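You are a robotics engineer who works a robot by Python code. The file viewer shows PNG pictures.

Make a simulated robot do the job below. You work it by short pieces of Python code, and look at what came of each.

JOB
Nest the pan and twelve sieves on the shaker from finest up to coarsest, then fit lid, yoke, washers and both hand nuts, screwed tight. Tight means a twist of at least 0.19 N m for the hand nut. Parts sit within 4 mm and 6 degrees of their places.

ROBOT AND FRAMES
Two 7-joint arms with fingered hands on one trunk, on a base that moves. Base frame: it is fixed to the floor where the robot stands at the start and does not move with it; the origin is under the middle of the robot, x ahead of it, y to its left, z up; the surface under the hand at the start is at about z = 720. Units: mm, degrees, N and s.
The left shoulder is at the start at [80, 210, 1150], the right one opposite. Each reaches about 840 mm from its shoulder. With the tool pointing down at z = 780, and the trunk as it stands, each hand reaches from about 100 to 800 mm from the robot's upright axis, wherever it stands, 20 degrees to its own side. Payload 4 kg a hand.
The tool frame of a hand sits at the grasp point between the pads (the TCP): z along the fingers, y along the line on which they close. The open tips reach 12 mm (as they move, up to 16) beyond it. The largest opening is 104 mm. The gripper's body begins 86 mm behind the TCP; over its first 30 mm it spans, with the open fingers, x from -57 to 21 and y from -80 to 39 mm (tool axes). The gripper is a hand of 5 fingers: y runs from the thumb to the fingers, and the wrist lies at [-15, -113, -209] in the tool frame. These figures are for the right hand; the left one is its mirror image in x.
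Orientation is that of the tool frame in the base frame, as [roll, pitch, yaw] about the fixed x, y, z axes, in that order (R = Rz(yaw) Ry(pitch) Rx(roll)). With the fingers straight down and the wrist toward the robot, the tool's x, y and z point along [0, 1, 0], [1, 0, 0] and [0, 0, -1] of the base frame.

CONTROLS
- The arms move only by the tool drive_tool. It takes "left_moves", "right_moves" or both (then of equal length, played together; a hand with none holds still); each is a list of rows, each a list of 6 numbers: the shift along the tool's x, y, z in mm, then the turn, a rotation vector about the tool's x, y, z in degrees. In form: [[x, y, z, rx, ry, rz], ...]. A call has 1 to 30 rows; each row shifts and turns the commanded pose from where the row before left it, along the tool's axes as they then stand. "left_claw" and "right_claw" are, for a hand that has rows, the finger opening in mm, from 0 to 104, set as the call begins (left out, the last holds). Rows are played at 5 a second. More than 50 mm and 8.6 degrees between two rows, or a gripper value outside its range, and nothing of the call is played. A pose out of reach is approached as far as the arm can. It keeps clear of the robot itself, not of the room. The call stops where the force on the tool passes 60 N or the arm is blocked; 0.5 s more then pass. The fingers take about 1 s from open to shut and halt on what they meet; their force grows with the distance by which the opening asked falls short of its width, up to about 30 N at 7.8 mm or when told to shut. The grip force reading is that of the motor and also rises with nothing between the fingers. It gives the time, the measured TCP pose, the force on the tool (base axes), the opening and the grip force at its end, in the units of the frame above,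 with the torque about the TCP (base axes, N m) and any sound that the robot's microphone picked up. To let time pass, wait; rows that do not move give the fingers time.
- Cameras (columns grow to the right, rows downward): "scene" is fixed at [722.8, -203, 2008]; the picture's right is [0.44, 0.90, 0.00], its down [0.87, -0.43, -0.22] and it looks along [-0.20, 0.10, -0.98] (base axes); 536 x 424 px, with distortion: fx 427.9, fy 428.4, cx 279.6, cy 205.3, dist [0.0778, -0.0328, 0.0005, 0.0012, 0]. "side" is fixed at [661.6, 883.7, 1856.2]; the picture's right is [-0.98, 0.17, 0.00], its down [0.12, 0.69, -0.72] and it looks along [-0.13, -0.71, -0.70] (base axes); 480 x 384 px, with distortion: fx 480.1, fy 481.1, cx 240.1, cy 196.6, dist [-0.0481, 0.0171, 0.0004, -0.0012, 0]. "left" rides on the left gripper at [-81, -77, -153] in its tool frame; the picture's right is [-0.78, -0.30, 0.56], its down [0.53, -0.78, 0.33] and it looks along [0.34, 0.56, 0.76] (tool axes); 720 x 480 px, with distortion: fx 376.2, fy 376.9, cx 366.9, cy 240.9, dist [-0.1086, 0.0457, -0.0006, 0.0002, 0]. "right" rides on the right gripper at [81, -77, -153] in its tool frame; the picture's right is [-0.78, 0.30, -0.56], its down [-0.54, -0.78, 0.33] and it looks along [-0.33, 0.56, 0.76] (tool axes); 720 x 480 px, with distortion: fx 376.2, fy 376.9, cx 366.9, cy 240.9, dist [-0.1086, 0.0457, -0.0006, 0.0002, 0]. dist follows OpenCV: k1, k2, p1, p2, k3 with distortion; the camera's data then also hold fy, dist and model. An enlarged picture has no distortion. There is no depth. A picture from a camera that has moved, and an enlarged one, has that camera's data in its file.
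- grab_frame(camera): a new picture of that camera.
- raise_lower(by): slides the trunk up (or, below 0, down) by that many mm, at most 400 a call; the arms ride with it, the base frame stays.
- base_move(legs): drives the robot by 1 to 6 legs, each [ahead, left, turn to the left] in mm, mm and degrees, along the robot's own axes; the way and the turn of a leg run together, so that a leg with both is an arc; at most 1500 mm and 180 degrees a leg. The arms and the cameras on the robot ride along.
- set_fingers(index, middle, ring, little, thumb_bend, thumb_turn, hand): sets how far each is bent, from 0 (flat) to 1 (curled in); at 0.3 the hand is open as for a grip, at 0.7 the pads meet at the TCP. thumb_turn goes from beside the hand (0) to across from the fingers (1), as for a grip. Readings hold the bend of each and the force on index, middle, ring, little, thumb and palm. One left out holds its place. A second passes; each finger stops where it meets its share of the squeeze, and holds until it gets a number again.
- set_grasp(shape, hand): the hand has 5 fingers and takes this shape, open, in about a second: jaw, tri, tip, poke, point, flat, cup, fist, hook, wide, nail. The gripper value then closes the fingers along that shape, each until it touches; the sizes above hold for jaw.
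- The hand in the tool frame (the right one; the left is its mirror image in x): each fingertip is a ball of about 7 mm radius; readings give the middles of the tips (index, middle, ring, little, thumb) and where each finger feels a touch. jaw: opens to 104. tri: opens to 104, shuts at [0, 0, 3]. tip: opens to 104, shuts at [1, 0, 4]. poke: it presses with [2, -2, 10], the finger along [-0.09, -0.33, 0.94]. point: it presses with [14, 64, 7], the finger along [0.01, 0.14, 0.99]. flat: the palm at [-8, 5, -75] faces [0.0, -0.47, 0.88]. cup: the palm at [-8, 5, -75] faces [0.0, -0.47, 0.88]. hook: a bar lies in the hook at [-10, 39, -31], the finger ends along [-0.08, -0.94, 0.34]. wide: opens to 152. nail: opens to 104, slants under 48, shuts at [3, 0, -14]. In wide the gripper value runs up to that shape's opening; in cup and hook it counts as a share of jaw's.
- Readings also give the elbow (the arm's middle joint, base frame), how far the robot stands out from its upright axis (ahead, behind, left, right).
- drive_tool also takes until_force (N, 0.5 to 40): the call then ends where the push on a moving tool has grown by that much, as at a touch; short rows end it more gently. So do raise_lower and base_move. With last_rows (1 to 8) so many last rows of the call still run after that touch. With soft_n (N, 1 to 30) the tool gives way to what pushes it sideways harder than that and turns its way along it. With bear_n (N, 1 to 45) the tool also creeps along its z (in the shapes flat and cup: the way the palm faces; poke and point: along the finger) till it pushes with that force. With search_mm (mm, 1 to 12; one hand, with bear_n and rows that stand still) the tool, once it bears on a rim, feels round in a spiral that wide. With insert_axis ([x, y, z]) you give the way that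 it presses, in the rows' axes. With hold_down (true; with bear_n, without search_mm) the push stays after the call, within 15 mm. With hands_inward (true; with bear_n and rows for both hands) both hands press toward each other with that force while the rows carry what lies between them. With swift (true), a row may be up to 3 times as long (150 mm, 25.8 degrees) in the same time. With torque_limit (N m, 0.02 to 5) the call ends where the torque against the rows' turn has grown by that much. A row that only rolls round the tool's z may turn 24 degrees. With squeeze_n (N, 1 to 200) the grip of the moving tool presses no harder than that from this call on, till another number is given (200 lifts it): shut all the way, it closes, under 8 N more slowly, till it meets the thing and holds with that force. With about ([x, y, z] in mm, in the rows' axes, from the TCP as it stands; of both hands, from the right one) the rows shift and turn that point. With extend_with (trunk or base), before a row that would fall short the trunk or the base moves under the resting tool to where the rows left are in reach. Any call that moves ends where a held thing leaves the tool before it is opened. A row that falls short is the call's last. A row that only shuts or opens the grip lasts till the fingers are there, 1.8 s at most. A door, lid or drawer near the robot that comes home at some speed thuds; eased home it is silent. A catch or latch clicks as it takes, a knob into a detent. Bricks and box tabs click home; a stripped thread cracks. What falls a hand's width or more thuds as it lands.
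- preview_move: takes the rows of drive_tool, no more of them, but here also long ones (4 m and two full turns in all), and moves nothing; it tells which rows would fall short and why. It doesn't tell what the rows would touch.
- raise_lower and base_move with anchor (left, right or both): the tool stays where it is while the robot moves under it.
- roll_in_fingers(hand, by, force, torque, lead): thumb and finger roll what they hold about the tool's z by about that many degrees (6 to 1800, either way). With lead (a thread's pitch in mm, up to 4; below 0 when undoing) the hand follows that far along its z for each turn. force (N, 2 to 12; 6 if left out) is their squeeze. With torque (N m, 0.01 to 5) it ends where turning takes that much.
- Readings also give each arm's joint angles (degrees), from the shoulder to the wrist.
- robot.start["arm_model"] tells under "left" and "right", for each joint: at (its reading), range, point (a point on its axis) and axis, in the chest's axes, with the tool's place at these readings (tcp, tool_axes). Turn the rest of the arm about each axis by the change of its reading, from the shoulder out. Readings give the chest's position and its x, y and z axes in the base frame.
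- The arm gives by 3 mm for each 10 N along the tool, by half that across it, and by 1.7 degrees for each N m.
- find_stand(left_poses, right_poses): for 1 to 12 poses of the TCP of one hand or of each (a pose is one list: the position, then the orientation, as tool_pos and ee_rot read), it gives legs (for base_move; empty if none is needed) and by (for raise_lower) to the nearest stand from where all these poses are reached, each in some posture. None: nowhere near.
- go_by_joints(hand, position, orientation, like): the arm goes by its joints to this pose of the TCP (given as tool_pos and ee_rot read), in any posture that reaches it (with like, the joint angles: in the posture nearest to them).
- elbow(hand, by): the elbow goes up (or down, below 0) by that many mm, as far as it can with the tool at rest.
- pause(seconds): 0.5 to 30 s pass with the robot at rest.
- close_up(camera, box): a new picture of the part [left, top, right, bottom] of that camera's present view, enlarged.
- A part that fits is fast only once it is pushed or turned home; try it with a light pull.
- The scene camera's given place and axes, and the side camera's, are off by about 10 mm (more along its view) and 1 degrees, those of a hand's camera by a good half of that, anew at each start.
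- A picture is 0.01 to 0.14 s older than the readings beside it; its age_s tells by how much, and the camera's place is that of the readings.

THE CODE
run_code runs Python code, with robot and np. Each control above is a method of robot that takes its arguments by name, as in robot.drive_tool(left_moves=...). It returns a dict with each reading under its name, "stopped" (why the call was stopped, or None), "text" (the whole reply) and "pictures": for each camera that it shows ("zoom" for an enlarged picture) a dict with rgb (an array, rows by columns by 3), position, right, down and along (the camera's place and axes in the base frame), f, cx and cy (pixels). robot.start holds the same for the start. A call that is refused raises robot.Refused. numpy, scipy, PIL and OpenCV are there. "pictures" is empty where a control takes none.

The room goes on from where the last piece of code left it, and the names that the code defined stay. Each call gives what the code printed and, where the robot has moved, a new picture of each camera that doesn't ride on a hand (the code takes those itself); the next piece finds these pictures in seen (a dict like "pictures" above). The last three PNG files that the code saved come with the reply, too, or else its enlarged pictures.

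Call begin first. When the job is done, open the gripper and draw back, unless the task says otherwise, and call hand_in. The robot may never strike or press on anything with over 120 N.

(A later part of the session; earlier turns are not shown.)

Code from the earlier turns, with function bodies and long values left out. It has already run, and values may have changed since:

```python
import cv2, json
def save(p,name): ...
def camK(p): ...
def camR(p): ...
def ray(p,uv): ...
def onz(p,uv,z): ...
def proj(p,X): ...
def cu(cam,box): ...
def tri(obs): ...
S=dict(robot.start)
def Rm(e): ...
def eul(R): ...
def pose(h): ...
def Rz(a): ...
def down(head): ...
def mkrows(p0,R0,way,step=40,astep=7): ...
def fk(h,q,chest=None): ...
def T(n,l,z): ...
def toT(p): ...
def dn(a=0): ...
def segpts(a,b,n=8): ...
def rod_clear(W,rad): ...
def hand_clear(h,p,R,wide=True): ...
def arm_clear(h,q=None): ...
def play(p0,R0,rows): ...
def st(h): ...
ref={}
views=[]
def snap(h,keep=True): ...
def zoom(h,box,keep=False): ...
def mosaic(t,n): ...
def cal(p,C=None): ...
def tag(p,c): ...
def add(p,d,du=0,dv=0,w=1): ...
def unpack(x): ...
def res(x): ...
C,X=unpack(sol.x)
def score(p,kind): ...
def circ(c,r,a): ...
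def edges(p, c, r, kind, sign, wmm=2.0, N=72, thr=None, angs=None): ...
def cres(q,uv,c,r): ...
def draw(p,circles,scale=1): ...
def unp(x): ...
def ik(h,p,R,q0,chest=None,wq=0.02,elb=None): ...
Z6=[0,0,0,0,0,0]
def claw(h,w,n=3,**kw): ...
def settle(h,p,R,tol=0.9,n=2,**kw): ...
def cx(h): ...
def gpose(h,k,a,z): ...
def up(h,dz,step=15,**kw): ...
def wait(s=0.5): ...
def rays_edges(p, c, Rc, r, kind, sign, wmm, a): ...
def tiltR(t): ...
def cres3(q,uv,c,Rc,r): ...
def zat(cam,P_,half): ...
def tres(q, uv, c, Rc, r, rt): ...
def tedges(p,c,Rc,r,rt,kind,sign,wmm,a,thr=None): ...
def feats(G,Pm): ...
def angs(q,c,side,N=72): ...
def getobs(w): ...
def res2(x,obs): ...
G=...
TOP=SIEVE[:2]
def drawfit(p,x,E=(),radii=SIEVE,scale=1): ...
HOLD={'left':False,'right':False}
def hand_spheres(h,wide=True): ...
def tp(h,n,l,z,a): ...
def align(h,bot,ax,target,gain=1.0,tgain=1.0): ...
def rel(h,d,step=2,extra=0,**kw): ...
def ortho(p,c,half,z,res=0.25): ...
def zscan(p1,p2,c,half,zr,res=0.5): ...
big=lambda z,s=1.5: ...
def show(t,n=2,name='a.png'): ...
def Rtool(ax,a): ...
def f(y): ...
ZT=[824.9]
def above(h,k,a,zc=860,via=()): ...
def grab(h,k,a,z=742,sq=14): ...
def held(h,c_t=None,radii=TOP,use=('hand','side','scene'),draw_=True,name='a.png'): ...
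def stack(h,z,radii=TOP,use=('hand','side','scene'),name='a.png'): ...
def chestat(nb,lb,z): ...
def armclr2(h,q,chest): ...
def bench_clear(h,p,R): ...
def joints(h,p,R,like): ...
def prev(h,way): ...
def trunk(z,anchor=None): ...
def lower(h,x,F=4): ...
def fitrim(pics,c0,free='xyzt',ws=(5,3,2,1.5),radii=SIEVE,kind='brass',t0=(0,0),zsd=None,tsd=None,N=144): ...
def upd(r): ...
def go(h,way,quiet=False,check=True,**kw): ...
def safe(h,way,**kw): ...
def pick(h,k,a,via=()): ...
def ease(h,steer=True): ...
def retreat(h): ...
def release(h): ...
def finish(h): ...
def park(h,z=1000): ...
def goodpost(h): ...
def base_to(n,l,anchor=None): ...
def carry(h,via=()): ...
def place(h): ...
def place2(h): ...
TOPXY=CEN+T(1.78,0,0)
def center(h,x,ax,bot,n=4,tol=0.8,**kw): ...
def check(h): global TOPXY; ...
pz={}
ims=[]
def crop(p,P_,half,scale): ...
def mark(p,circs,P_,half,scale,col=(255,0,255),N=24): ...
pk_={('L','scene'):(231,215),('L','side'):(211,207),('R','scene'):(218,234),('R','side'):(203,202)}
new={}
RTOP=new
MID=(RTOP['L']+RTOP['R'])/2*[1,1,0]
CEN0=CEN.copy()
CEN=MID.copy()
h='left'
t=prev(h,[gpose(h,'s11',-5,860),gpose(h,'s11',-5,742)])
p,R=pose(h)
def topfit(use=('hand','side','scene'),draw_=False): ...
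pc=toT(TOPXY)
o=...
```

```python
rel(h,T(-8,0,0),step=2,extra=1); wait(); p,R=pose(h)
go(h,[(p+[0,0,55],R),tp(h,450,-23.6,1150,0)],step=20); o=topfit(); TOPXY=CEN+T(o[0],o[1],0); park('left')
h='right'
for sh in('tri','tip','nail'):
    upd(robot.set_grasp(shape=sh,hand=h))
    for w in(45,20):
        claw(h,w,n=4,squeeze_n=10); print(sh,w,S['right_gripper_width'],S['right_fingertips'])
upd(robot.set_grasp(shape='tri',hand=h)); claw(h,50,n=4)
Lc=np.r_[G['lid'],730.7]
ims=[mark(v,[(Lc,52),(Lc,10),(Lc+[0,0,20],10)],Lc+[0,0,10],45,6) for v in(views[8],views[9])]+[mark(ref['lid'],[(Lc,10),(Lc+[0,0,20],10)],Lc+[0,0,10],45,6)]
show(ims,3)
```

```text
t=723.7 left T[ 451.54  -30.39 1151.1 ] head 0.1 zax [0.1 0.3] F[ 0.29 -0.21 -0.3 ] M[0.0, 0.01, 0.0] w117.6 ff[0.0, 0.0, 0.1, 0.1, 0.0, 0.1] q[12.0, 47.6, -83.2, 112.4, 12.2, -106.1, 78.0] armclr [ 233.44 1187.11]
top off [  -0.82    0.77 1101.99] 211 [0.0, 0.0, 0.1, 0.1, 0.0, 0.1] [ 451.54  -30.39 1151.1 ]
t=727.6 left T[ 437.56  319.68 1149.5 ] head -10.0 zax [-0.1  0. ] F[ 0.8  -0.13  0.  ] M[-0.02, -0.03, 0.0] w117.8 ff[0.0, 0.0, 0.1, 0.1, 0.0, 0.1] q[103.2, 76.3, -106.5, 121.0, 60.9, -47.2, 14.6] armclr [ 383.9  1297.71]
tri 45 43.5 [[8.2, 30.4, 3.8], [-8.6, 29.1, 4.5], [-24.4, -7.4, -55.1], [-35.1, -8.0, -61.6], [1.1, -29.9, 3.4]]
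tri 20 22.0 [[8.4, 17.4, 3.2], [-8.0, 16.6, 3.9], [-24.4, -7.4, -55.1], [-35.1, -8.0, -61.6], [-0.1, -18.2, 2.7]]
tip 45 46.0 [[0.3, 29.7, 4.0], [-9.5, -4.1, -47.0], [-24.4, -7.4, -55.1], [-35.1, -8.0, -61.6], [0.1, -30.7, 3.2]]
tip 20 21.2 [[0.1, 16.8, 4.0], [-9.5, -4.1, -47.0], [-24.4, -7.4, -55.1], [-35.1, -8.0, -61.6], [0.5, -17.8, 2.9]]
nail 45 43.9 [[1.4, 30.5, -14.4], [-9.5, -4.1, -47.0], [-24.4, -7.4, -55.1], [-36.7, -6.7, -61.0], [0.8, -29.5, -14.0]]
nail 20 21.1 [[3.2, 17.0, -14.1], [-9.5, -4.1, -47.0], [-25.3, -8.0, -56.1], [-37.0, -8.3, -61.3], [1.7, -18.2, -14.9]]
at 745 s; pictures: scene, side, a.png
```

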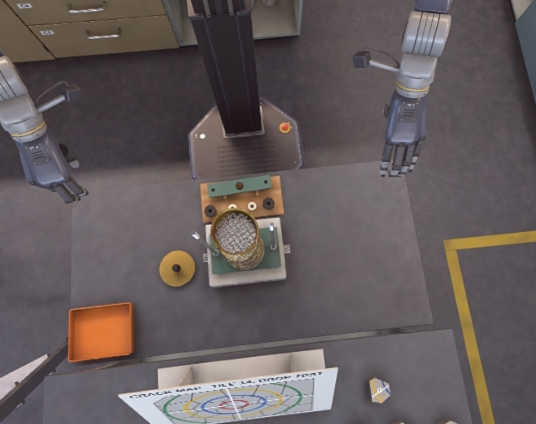

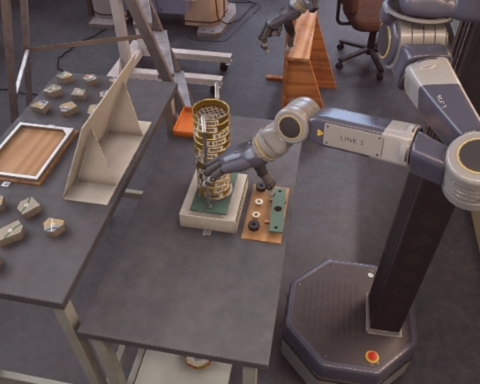

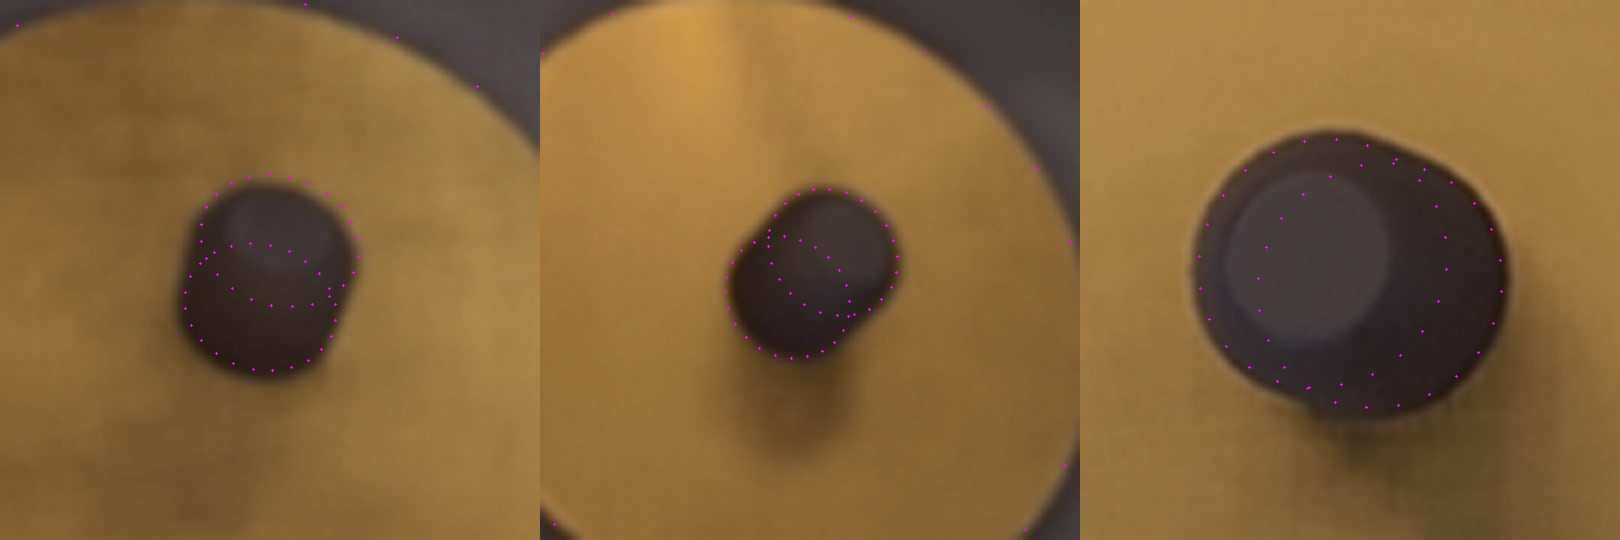

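```python
trunk(1370)
LID=((52,0,0,-1,(0,-1)),)
def cx(h): return 0.
R=dn(15); p=np.r_[G['lid'],790]
safe(h,[(np.r_[p[:2],880]+T(-40,-30,0),R),(p,R)],step=28,wide=False)
v=zat(h,Lc,140); x,n,E=fitrim([v],Lc,free='xy',radii=LID,ws=(3,2,1.5)); print(toT(x[:3]-Lc),n)
show([drawfit(v,x,E,LID)],1)
```

```text
chest [  64.24  -13.35 1369.7 ]
t=751.3 right T[ 605.98 -231.87  788.4 ] head 15.2 zax [-0.  -0.3] F[-0.33 -0.55  1.  ] M[0.02, 0.02, -0.01] w50.0 ff[0.1, 0.1, 0.1, 0.0, 0.0, 0.0] q[48.6, 43.2, -102.9, 54.4, 38.6, -20.7, 19.6] armclr [122.69 937.71]
[0.96 1.24 0.  ] 124
at 751 s; pictures: scene, side, a.png
```

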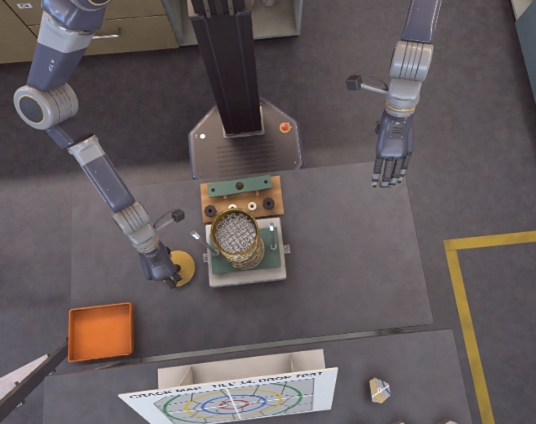

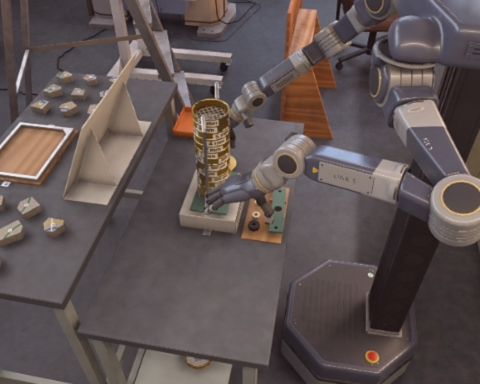

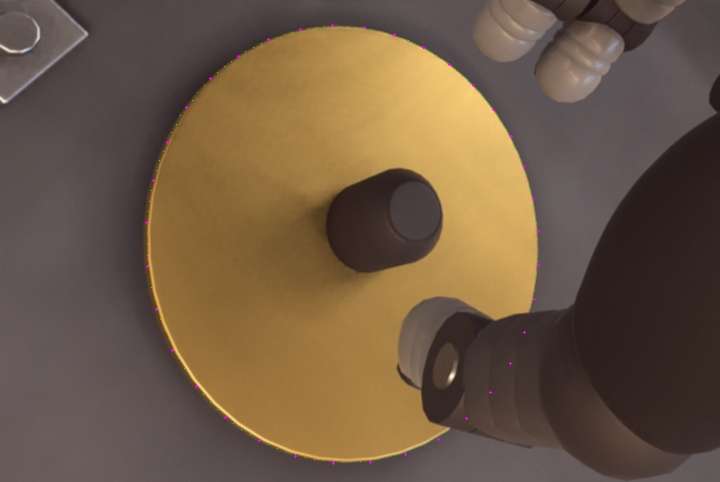

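```python
G['lid']=0.5*(G['lid']+x[:2]); p=np.r_[G['lid'],745.]
go(h,[(p+[0,0,20],R)],step=10,wide=False,quiet=True)
r=go(h,[(p,R)],step=6,until_force=5,wide=False); print(toT(pose(h)[0]-p))
claw(h,0,n=8,squeeze_n=14); print(st(h),S.get('right_touch'),S['right_fingertips'])
up(h,16,step=4,quiet=True); up(h,50,step=15); print(S['right_mean force'])
def heldlid(h,use=('hand','side','scene'),draw_=True):
    p,R=pose(h); c0=p+R@np.array([0,0,14.3]); pics=[]
    if 'hand' in use: pics.append(snap(h,False))
    if 'side' in use: pics.append(zat('side',c0,46))
    if 'scene' in use: pics.append(zat('scene',c0,58))
    t0=np.degrees(np.cross([0,0,1.],-R[:,2]))[:2]
    x,n,E=fitrim(pics,c0,radii=LID,zsd=1,tsd=2,t0=t0,ws=(5,3,2,1.5)); ax=tiltR(x[3:])[:,2]; bot=x[:3]-ax*8
    print('lid: tool',R.T@(x[:3]-p),'axis T',np.degrees(toT(ax))[:2],'inl',n,'z %.1f'%x[2],'off',toT(bot-CEN)[:2])
    if draw_: show([drawfit(q,x,E,LID) for q in pics],3)
    return x,ax,bot
x,ax,bot=heldlid(h,use=('hand','scene'))
```

```text
t=754.8 right T[ 607.21 -230.87  743.9 ] head 15.3 zax [ 0.3 -0. ] F[-0.28 -0.96  0.  ] M[0.02, -0.01, 0.02] w50.0 ff[0.0, 0.0, 0.1, 0.1, 0.0, 0.0] q[39.5, 42.3, -105.9, 40.4, 47.9, -9.9, 17.6] armclr [123.55 891.25]
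[ 0.68  0.76 -1.1 ]
t=757.9 right T[ 607.21 -230.87  743.8 ] head 15.3 zax [ 0.3 -0. ] F[0.47 0.18 0.4 ] M[0.01, -0.03, -0.03] w12.1 ff[5.9, 6.1, 0.0, 0.1, 11.7, 0.0] q[39.5, 42.3, -106.0, 40.4, 48.0, -9.9, 17.5] armclr [123.63 891.01] [[5.9, 7.6, 4.6], [-6.4, 9.7, 4.2], None, None, [-1.5, -11.9, 3.3]] [[10.4, 9.4, 3.4], [-8.6, 12.5, 4.2], [-24.5, -5.1, -64.7], [-37.0, -4.5, -70.5], [0.1, -17.2, 3.4]]
t=761.6 right T[ 606.01 -231.96  809.4 ] head 15.2 zax [-0.1 -0. ] F[ 0.83 -0.22 -0.3 ] M[0.01, -0.02, -0.01] w12.0 ff[8.0, 8.3, 0.1, 0.1, 12.7, 0.0] q[50.9, 45.2, -104.2, 59.2, 38.6, -23.4, 21.1] armclr [123.44 957.75]
[-0.39, 0.23, -1.04]
lid: tool [-1.36 -0.27 13.33] axis T [0.3  0.39] inl 195 z 796.1 off [  22.1  -210.38]
at 762 s; pictures: scene, side, a.png
```

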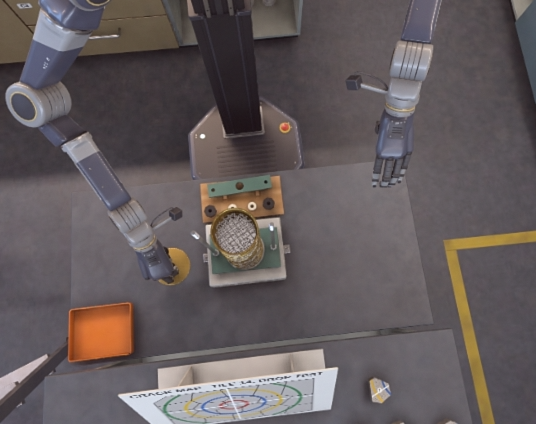

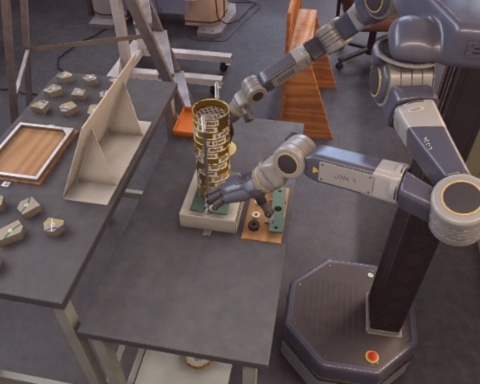

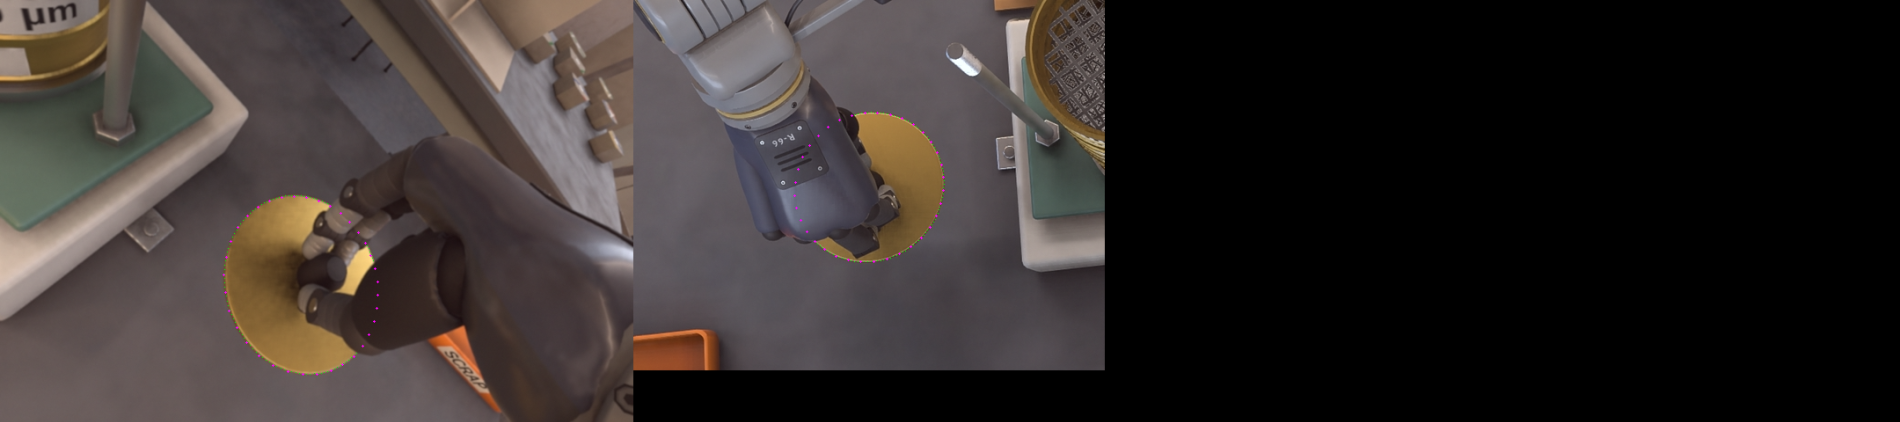

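```python
HOLD[h]=True
safe(h,[(T(500,-260,950),dn(10))],step=28,wide=False)
trunk(1455,'right')
safe(h,[(T(460,-200,1150),dn(0)),(T(460,-23,1150),dn(0)),(T(584,-23,1148),dn(0))],step=25,wide=False)
x,ax,bot=heldlid(h,draw_=False)
tgt=CEN+0.4*(TOPXY-CEN)
for i in range(3):
    align(h,bot,ax,tgt+[0,0,1104+2.7+5],gain=1 if i==0 else 0.8,tgain=0.7 if np.degrees(np.hypot(*ax[:2]))>1.0 else 0); wait(0.8)
    x,ax,bot=heldlid(h)
    if np.linalg.norm((bot-tgt)[:2])<0.8: break
```

```text
t=764.1 right T[ 499.36 -260.52  949.3 ] head 10.1 zax [ 0.2 -0.1] F[ 0.09  0.89 -1.2 ] M[0.03, 0.0, 0.05] w12.1 ff[7.3, 7.4, 0.0, 0.0, 12.7, 0.0] q[86.9, 51.5, -114.8, 105.9, 28.3, -47.7, 29.4] armclr [ 206.58 1097.03]
chest [  66.14  -13.28 1453.3 ]
t=772.7 right T[ 583.92  -25.52 1147.9 ] head -0.3 zax [-0.  0.] F[-0.35  0.08 -0.9 ] M[0.02, 0.0, 0.0] w11.0 ff[5.6, 7.2, 0.1, 0.0, 11.9, 0.1] q[14.8, 48.4, -67.7, 93.0, 14.5, -89.5, 57.6] armclr [ 174.4 1188.4]
lid: tool [-0.07 -0.99 12.55] axis T [0.32 1.11] inl 266 z 1135.3 off [-1.06 -2.71]
lid: tool [-1.34 -1.19 12.55] axis T [0.2  0.56] inl 244 z 1120.0 off [0.72 0.79]
lid: tool [-1.08 -0.94 12.33] axis T [ 0.33 -0.04] inl 248 z 1120.3 off [0.94 1.13]
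lid: tool [-0.76 -1.54 11.83] axis T [ 0.57 -0.32] inl 264 z 1120.0 off [-2.16 -0.19]
at 778 s; pictures: scene, side, a.png
```

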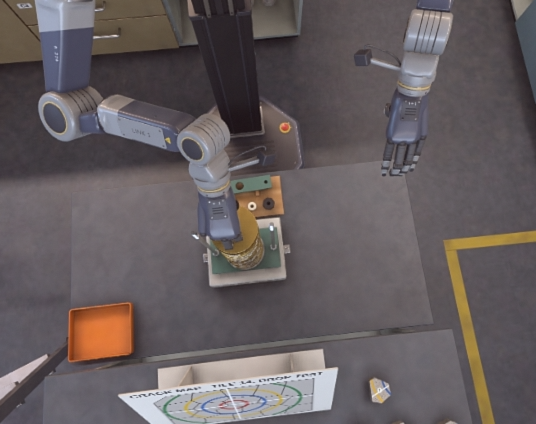

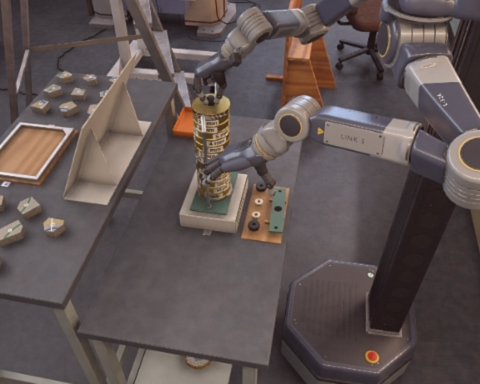

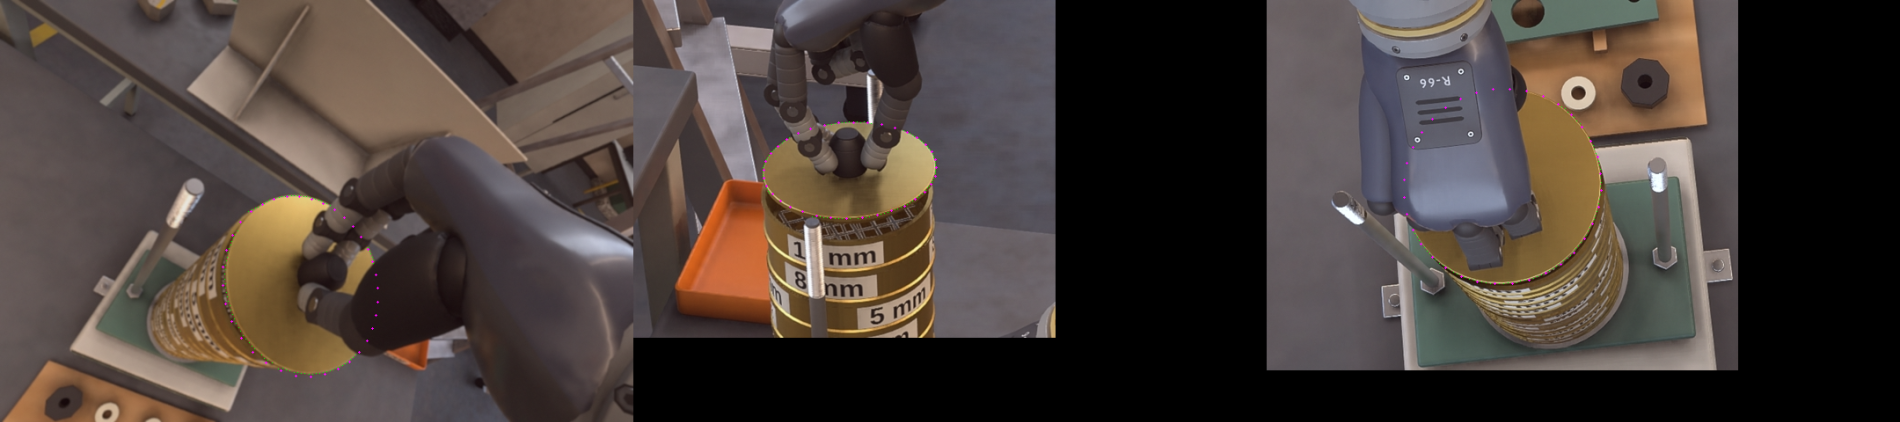

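```python
rel(h,T(1.7,0.4,-3),step=1,extra=2); wait(0.8); x,ax,bot=heldlid(h,draw_=False)
d=(tgt-bot)*[1,1,0]
if np.linalg.norm(d)>1.2:
    rel(h,d*0.6+[0,0,-0.5],step=0.5,extra=2); wait(0.8); x,ax,bot=heldlid(h,draw_=False)
z0=pose(h)[0][2]
rel(h,[0,0,-18],step=1.2,until_force=4); wait(); print(z0-pose(h)[0][2],st(h))
x,ax,bot=heldlid(h)
```

```text
lid: tool [-1.39 -0.85 11.36] axis T [ 0.29 -0.27] inl 226 z 1117.1 off [ 0.51 -0.32]
STOPPED: stopped in row 12 (right hand): the force on the tool changed by as much as was asked; the commanded pose now lies on the row's line, as far along as the tool got
10.0 t=783.2 right T[ 585.37  -21.99 1118.5 ] head -0.4 zax [0.3 0.6] F[-0.36 -0.46 -0.9 ] M[0.0, 0.0, 0.01] w12.5 ff[6.7, 9.2, 0.0, 0.1, 12.9, 0.0] q[15.9, 45.4, -70.4, 90.7, 11.9, -84.4, 58.8] armclr [ 156.34 1177.56]
lid: tool [-0.95 -1.19 12.27] axis T [-0.58 -0.01] inl 232 z 1106.2 off [0.38 0.22]
at 783 s; pictures: scene, side, a.png
```

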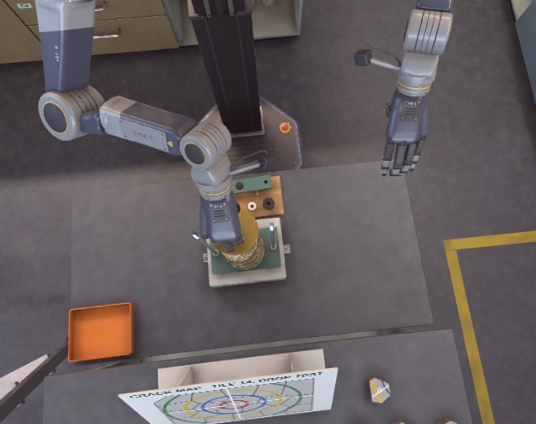

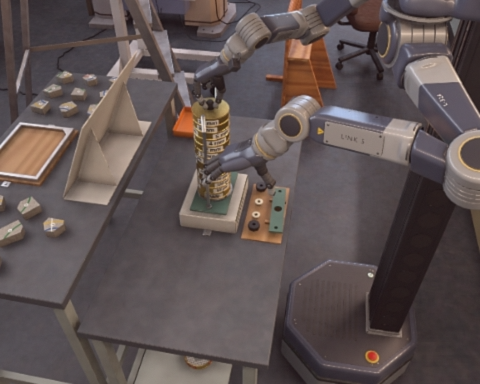

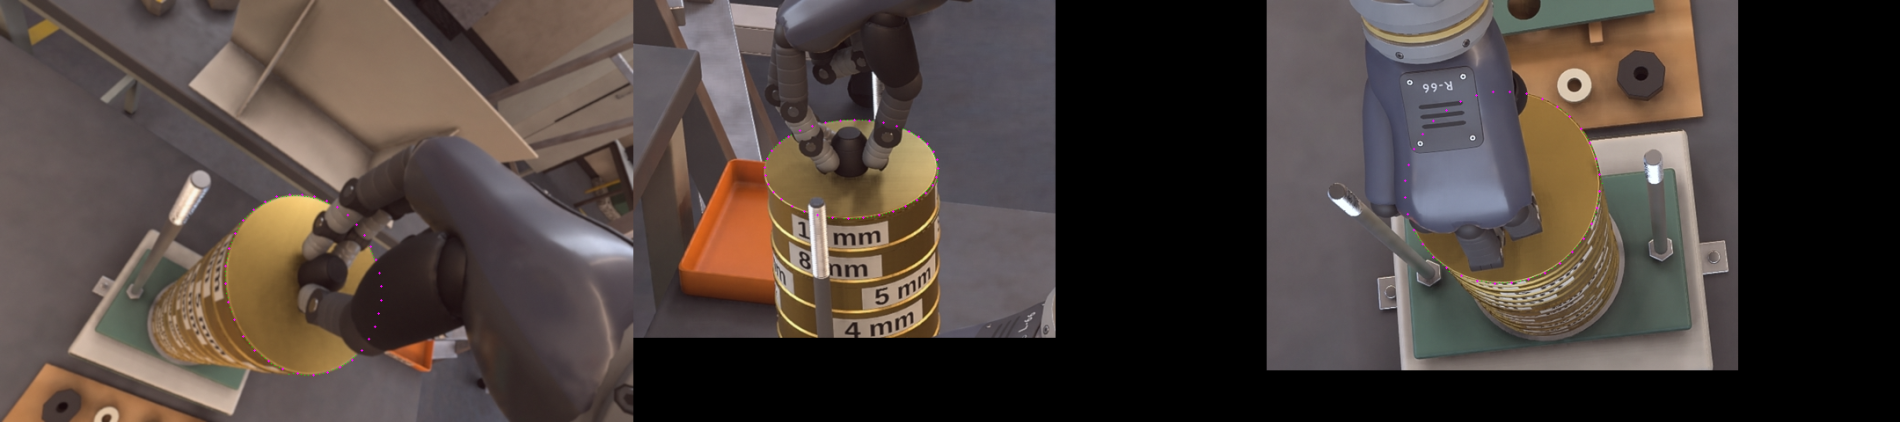

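```python
upd(robot.drive_tool(right_moves=[Z6]*10,bear_n=9)); print(st(h),S['right_mean force']); x,ax,bot=heldlid(h,draw_=False)
upd(robot.drive_tool(right_moves=[Z6]*6,bear_n=2))
for s_ in(8,4,2): claw(h,0,n=3,squeeze_n=s_)
claw(h,45,n=4); HOLD[h]=False
p,R=pose(h); go(h,[(p+[0,0,45],R)],step=12,wide=False,quiet=True); go(h,[(T(450,-40,1165),dn(0))],step=25,wide=False)
c0=CEN+[0,0,1106]; pics=[zat(h,c0,140),zat('side',c0,46),zat('scene',c0,58)]
x,n,E=fitrim(pics,c0,radii=LID,zsd=1,tsd=1,ws=(3,2,1.5)); print(toT(x[:3]-CEN),x[3:],n); LIDC=x[:3]
show([drawfit(q,x,E,LID) for q in pics],3)
```

```text
t=785.4 right T[ 584.89  -21.85 1116.5 ] head -0.3 zax [0.5 0.8] F[0.61 0.65 8.9 ] M[-0.05, 0.02, -0.02] w14.3 ff[7.0, 10.6, 0.1, 0.1, 14.4, 0.1] q[16.0, 45.1, -70.5, 90.5, 11.4, -83.8, 58.9] armclr [ 155.49 1176.73] [-0.42, -0.07, 7.14]
lid: tool [-1.07 -0.57 10.29] axis T [-0.63 -0.1 ] inl 224 z 1106.2 off [0.55 0.27]
t=795.9 right T[ 450.85  -39.4  1166.6 ] head 0.2 zax [-0.1  0.2] F[0.52 0.62 0.5 ] M[-0.01, -0.01, 0.02] w45.0 ff[0.1, 0.0, 0.0, 0.0, 0.0, 0.0] q[22.6, 37.3, -79.0, 120.2, 5.2, -107.2, 63.4] armclr [ 251.31 1152.83]
[   0.15    0.44 1106.39] [-0.11 -0.34] 306
at 796 s; pictures: scene, side, a.png
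```

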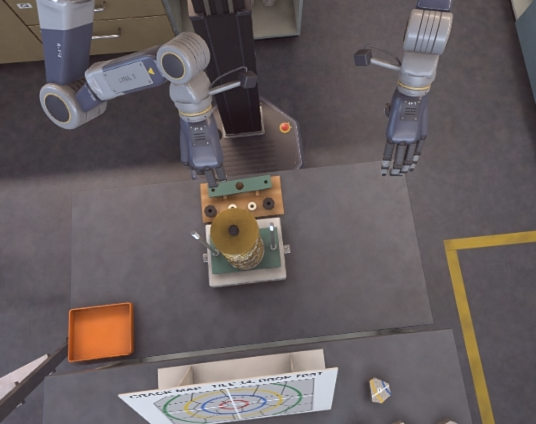

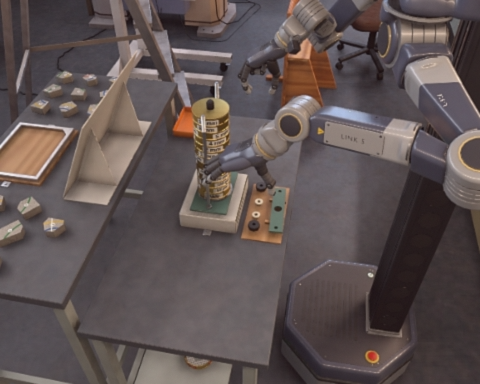

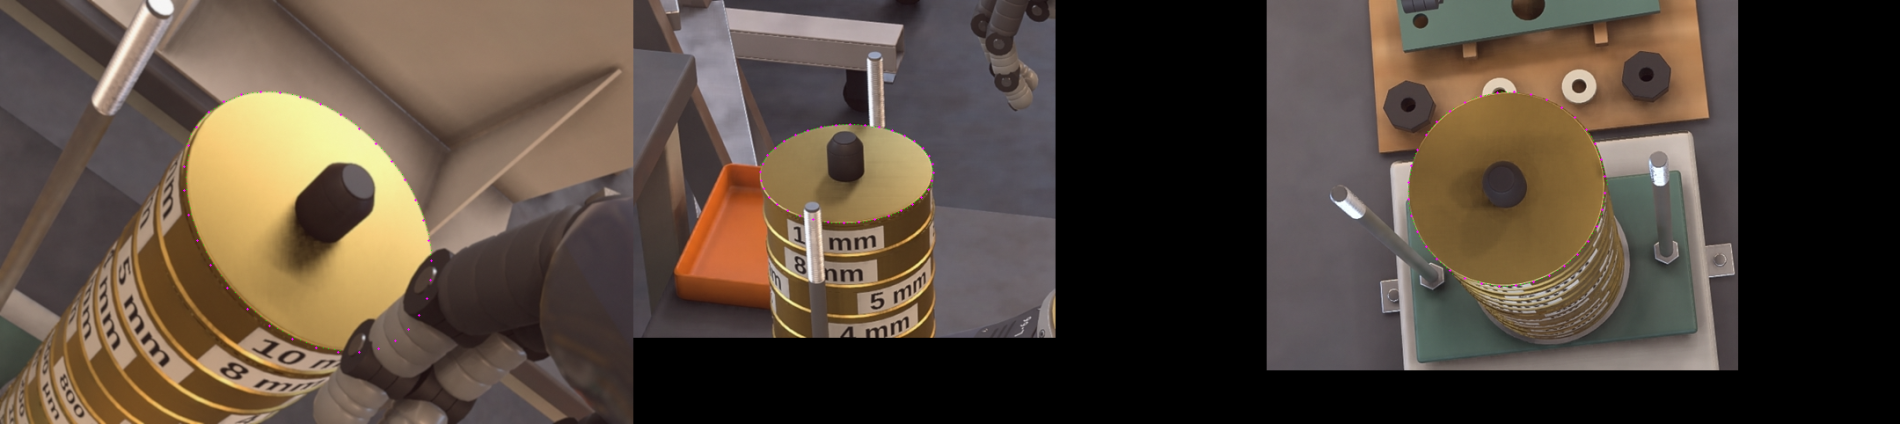

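```python
Rr=dn(12)@Rtool('x',-28)
safe(h,[(T(420,-90,1050),dn(5)),(T(400,-100,900),Rr)],step=25,astep=5,wide=False)
vs=zat('side',CEN+[0,0,950],80); vf_=snap(h,False)
def unroll(p,sc_=3):
    # view resampled on the upright plane through the axis that faces the camera
    q=cal(p); d=(CEN-q['position'])*[1,1,0]; d/=np.linalg.norm(d); e=np.array([d[1],-d[0],0])
    zz=np.arange(1150,780,-1/sc_); ss=np.arange(-95,95,1/sc_); Z,Sx=np.meshgrid(zz,ss,indexing='ij')
    W=CEN0+(Z.ravel()[:,None]-804)/333*(CEN-CEN0)+Sx.ravel()[:,None]*e+Z.ravel()[:,None]*[0,0,1]
    uv=proj(q,W).reshape(Z.shape+(2,)).astype(np.float32); I=cv2.remap(p['rgb'],uv[...,0],uv[...,1],cv2.INTER_CUBIC)
    D=np.linalg.norm((CEN-q['position'])[:2]); w=52.3/np.sqrt(1-(52.3/D)**2)
    for s in(-w,w): I[::6,int(round((s+95)*sc_))]=(255,0,255)
    return I
vf2=zat(h,CEN+[0,0,950],300)
show([unroll(vs),unroll(vf_),vf_['rgb']],3)
```

```text
t=800.2 right T[399.92 -98.48 899.4 ] head 11.9 zax [26.4  5.1] F[-0.36  0.4  -0.2 ] M[0.02, 0.0, -0.01] w45.0 ff[0.0, 0.0, 0.0, 0.0, 0.0, 0.0] q[10.4, -32.0, -16.3, 80.1, -12.6, 15.3, 0.8] armclr [311.49 969.25]
at 800 s; pictures: scene, side, a.png
```

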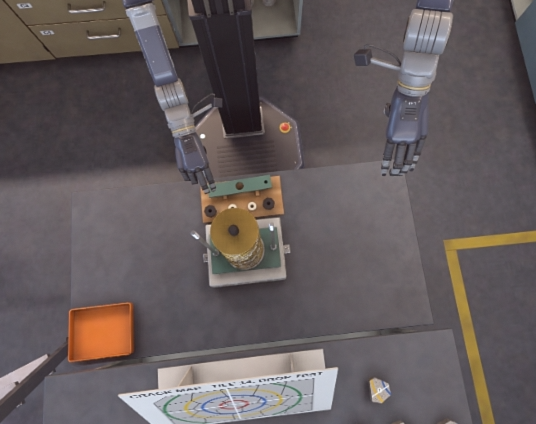

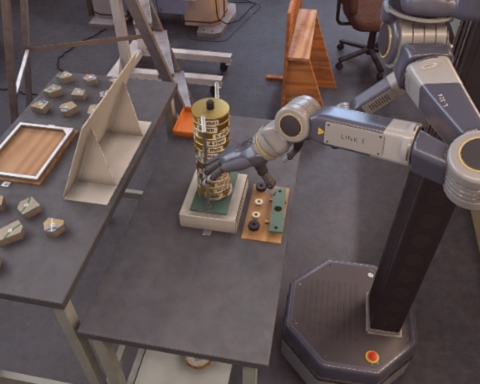

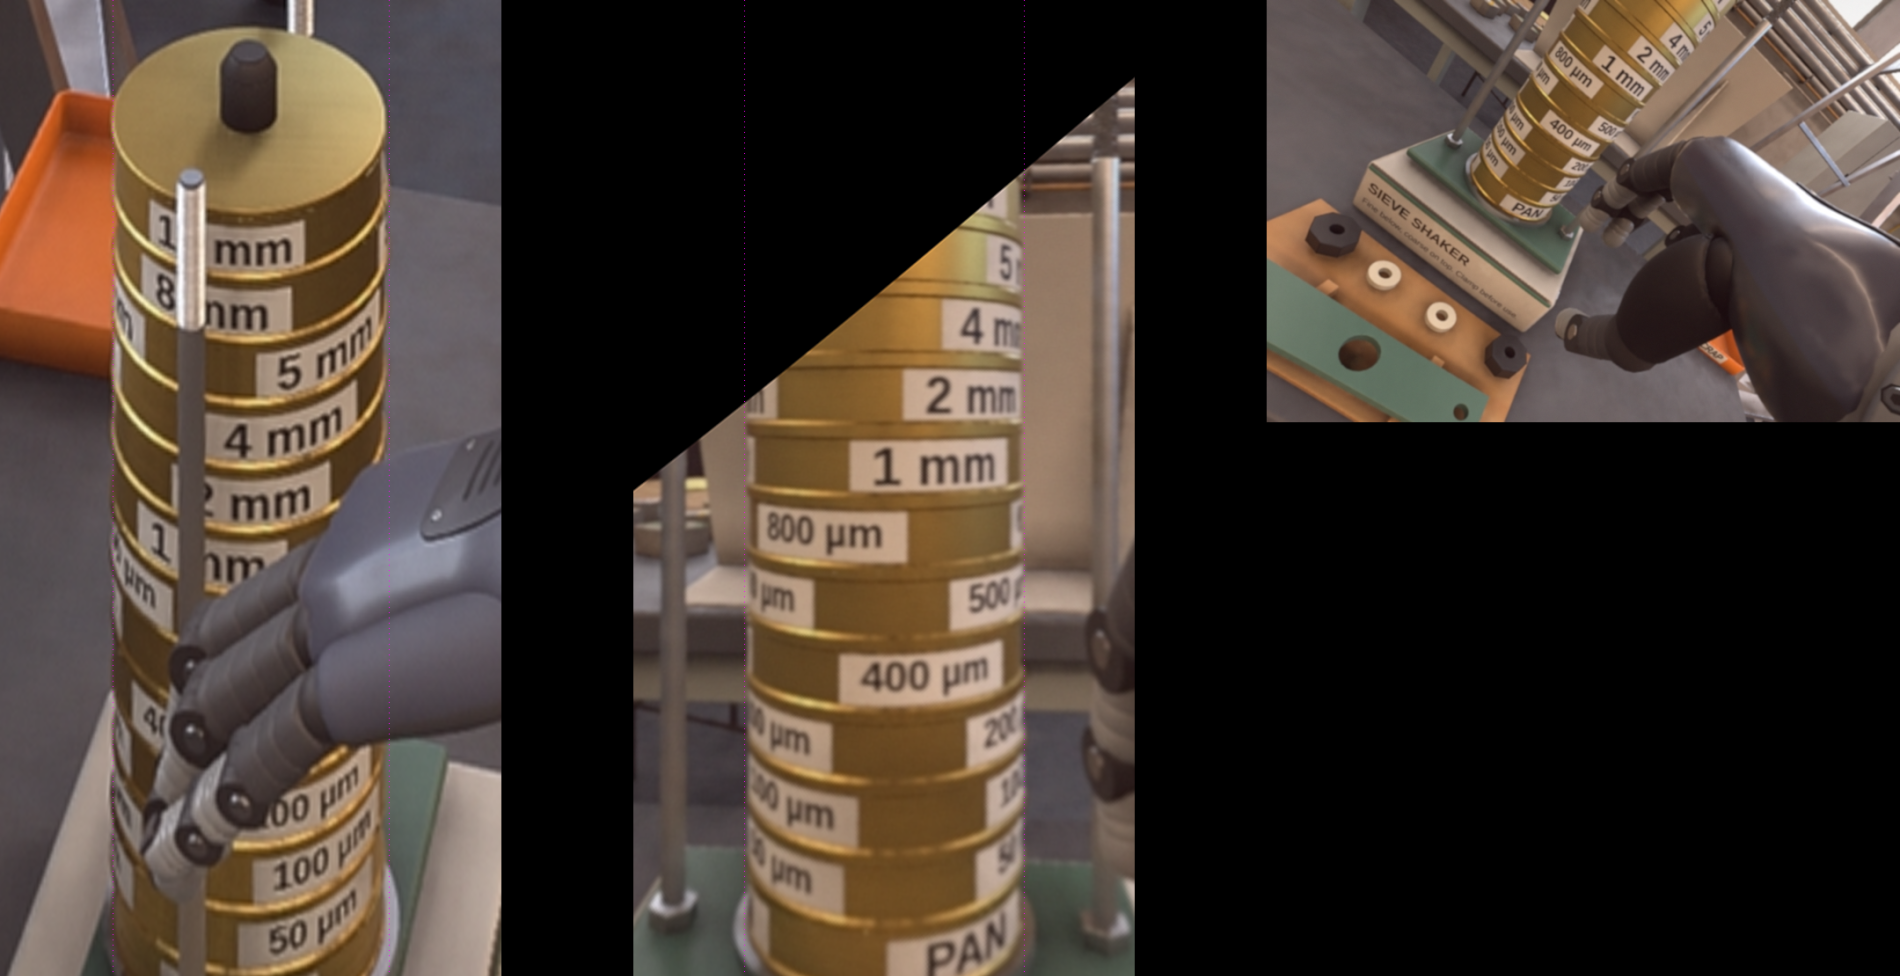

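```python
safe(h,[(T(400,-110,900),dn(20)),(T(440,-230,810),dn(70)@Rtool('x',-10))],step=25,astep=6,wide=False)
b1=zat(h,T(440,-90,740),90); b2=zat(h,T(385,-60,740),130); b0=snap(h,False)
show([b0,b1,b2],2)
```

```text
t=804.2 right T[ 440.07 -231.01  807.4 ] head 70.4 zax [3.6 9.8] F[-0.56 -0.21 -0.2 ] M[0.02, 0.01, 0.03] w45.0 ff[0.0, 0.0, 0.0, 0.0, 0.0, 0.0] q[-4.0, 20.3, 68.3, 39.7, 17.3, -79.7, -135.8] armclr [250.91 932.7 ]
at 804 s; pictures: scene, side, a.png
```

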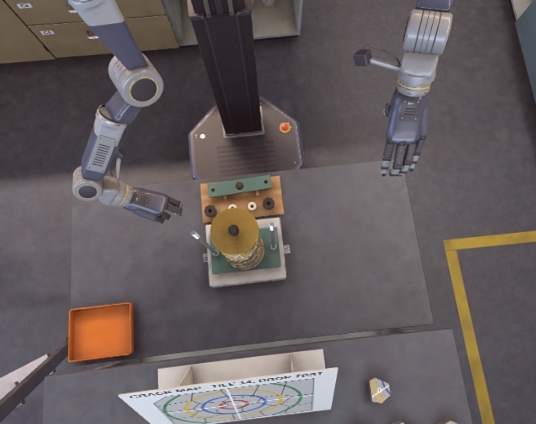

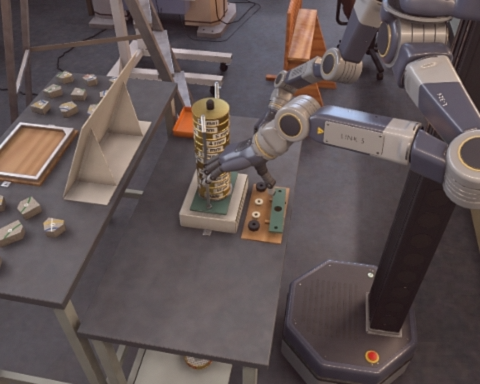

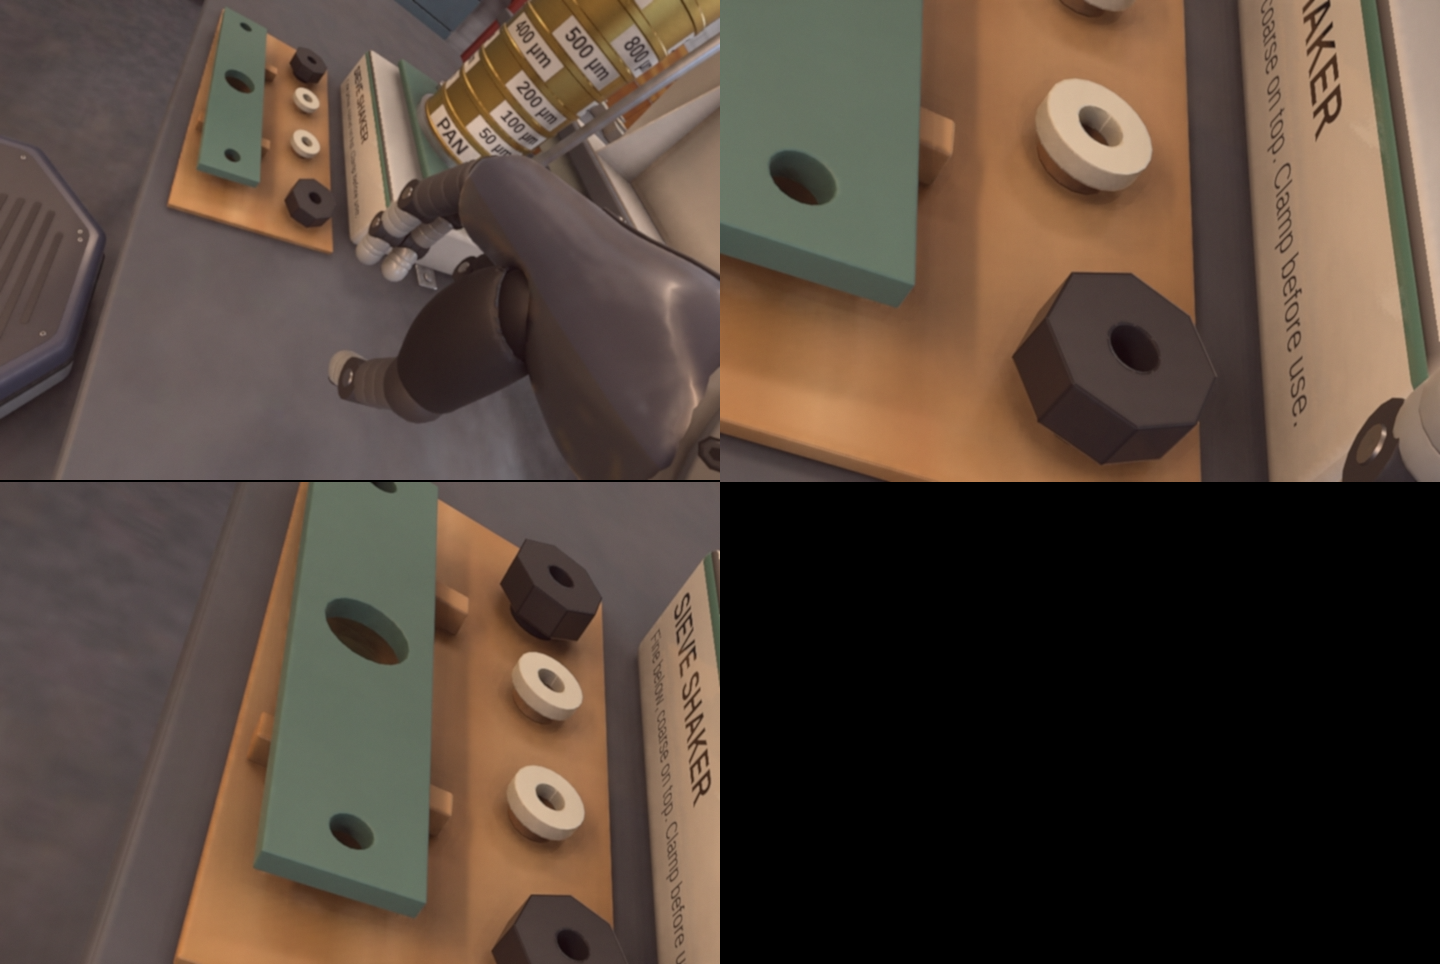

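```python
q2=cal(b2); q1=cal(b1)
def zbelow(q,uv,P_):
    v=ray(q,uv)[0]; o=q['position']; t=((P_-o)[:2]@v[:2])/(v[:2]@v[:2]); return (o+t*v)[2]
A=onz(q2,(259,851-482),744);B=onz(q2,(427,903-482),744); print('yoke end',toT(A),toT(B),np.linalg.norm(A-B),zbelow(q2,(254,866-482),A),zbelow(q2,(418,916-482),B))
sB=zat('scene',T(410,-25,740),48); qs=cal(sB)
# washers: top outer edge and hole
W={}
for k in('wL','wR'):
    zz=zat('scene',X[k],22); pics=[zz,b2,views[7],views[2]]
    x,n,E=fitrim(pics,X[k],free='xyz',radii=((12.5,0,0,-1,(1,-0.2)),),kind='lum',ws=(3,2,1.5),N=72); 
    rr=np.median(np.concatenate([cres(q,e,x[:3],0) for _,q,e,_ in E])); W[k]=x[:3]; print(k,toT(x[:3]),rr,n)
ims=[mark(b1,[(W['wR'],12.5),(W['wR'],5),(W['wR']-[0,0,5],12.5)],W['wR'],90,3),mark(zz,[(W['wR'],12.5),(W['wR'],5)],W['wR'],90,3)]
zn={k:zat('scene',X[k],22) for k in('nutL','nutR')}
show(ims+[big(zn['nutL'],1.3),big(zn['nutR'],1.3)],2)
```

```text
yoke end [ 361.04 -122.14  744.  ] [ 403.6  -119.27  744.  ] 42.66118189834918 738.2422861547612 737.8534707101203
wL [444.34   6.75 740.59] 12.782133191362766 116
wR [444.14 -53.17 740.76] 12.680302462277147 105
at 804 s; pictures: a.png
```

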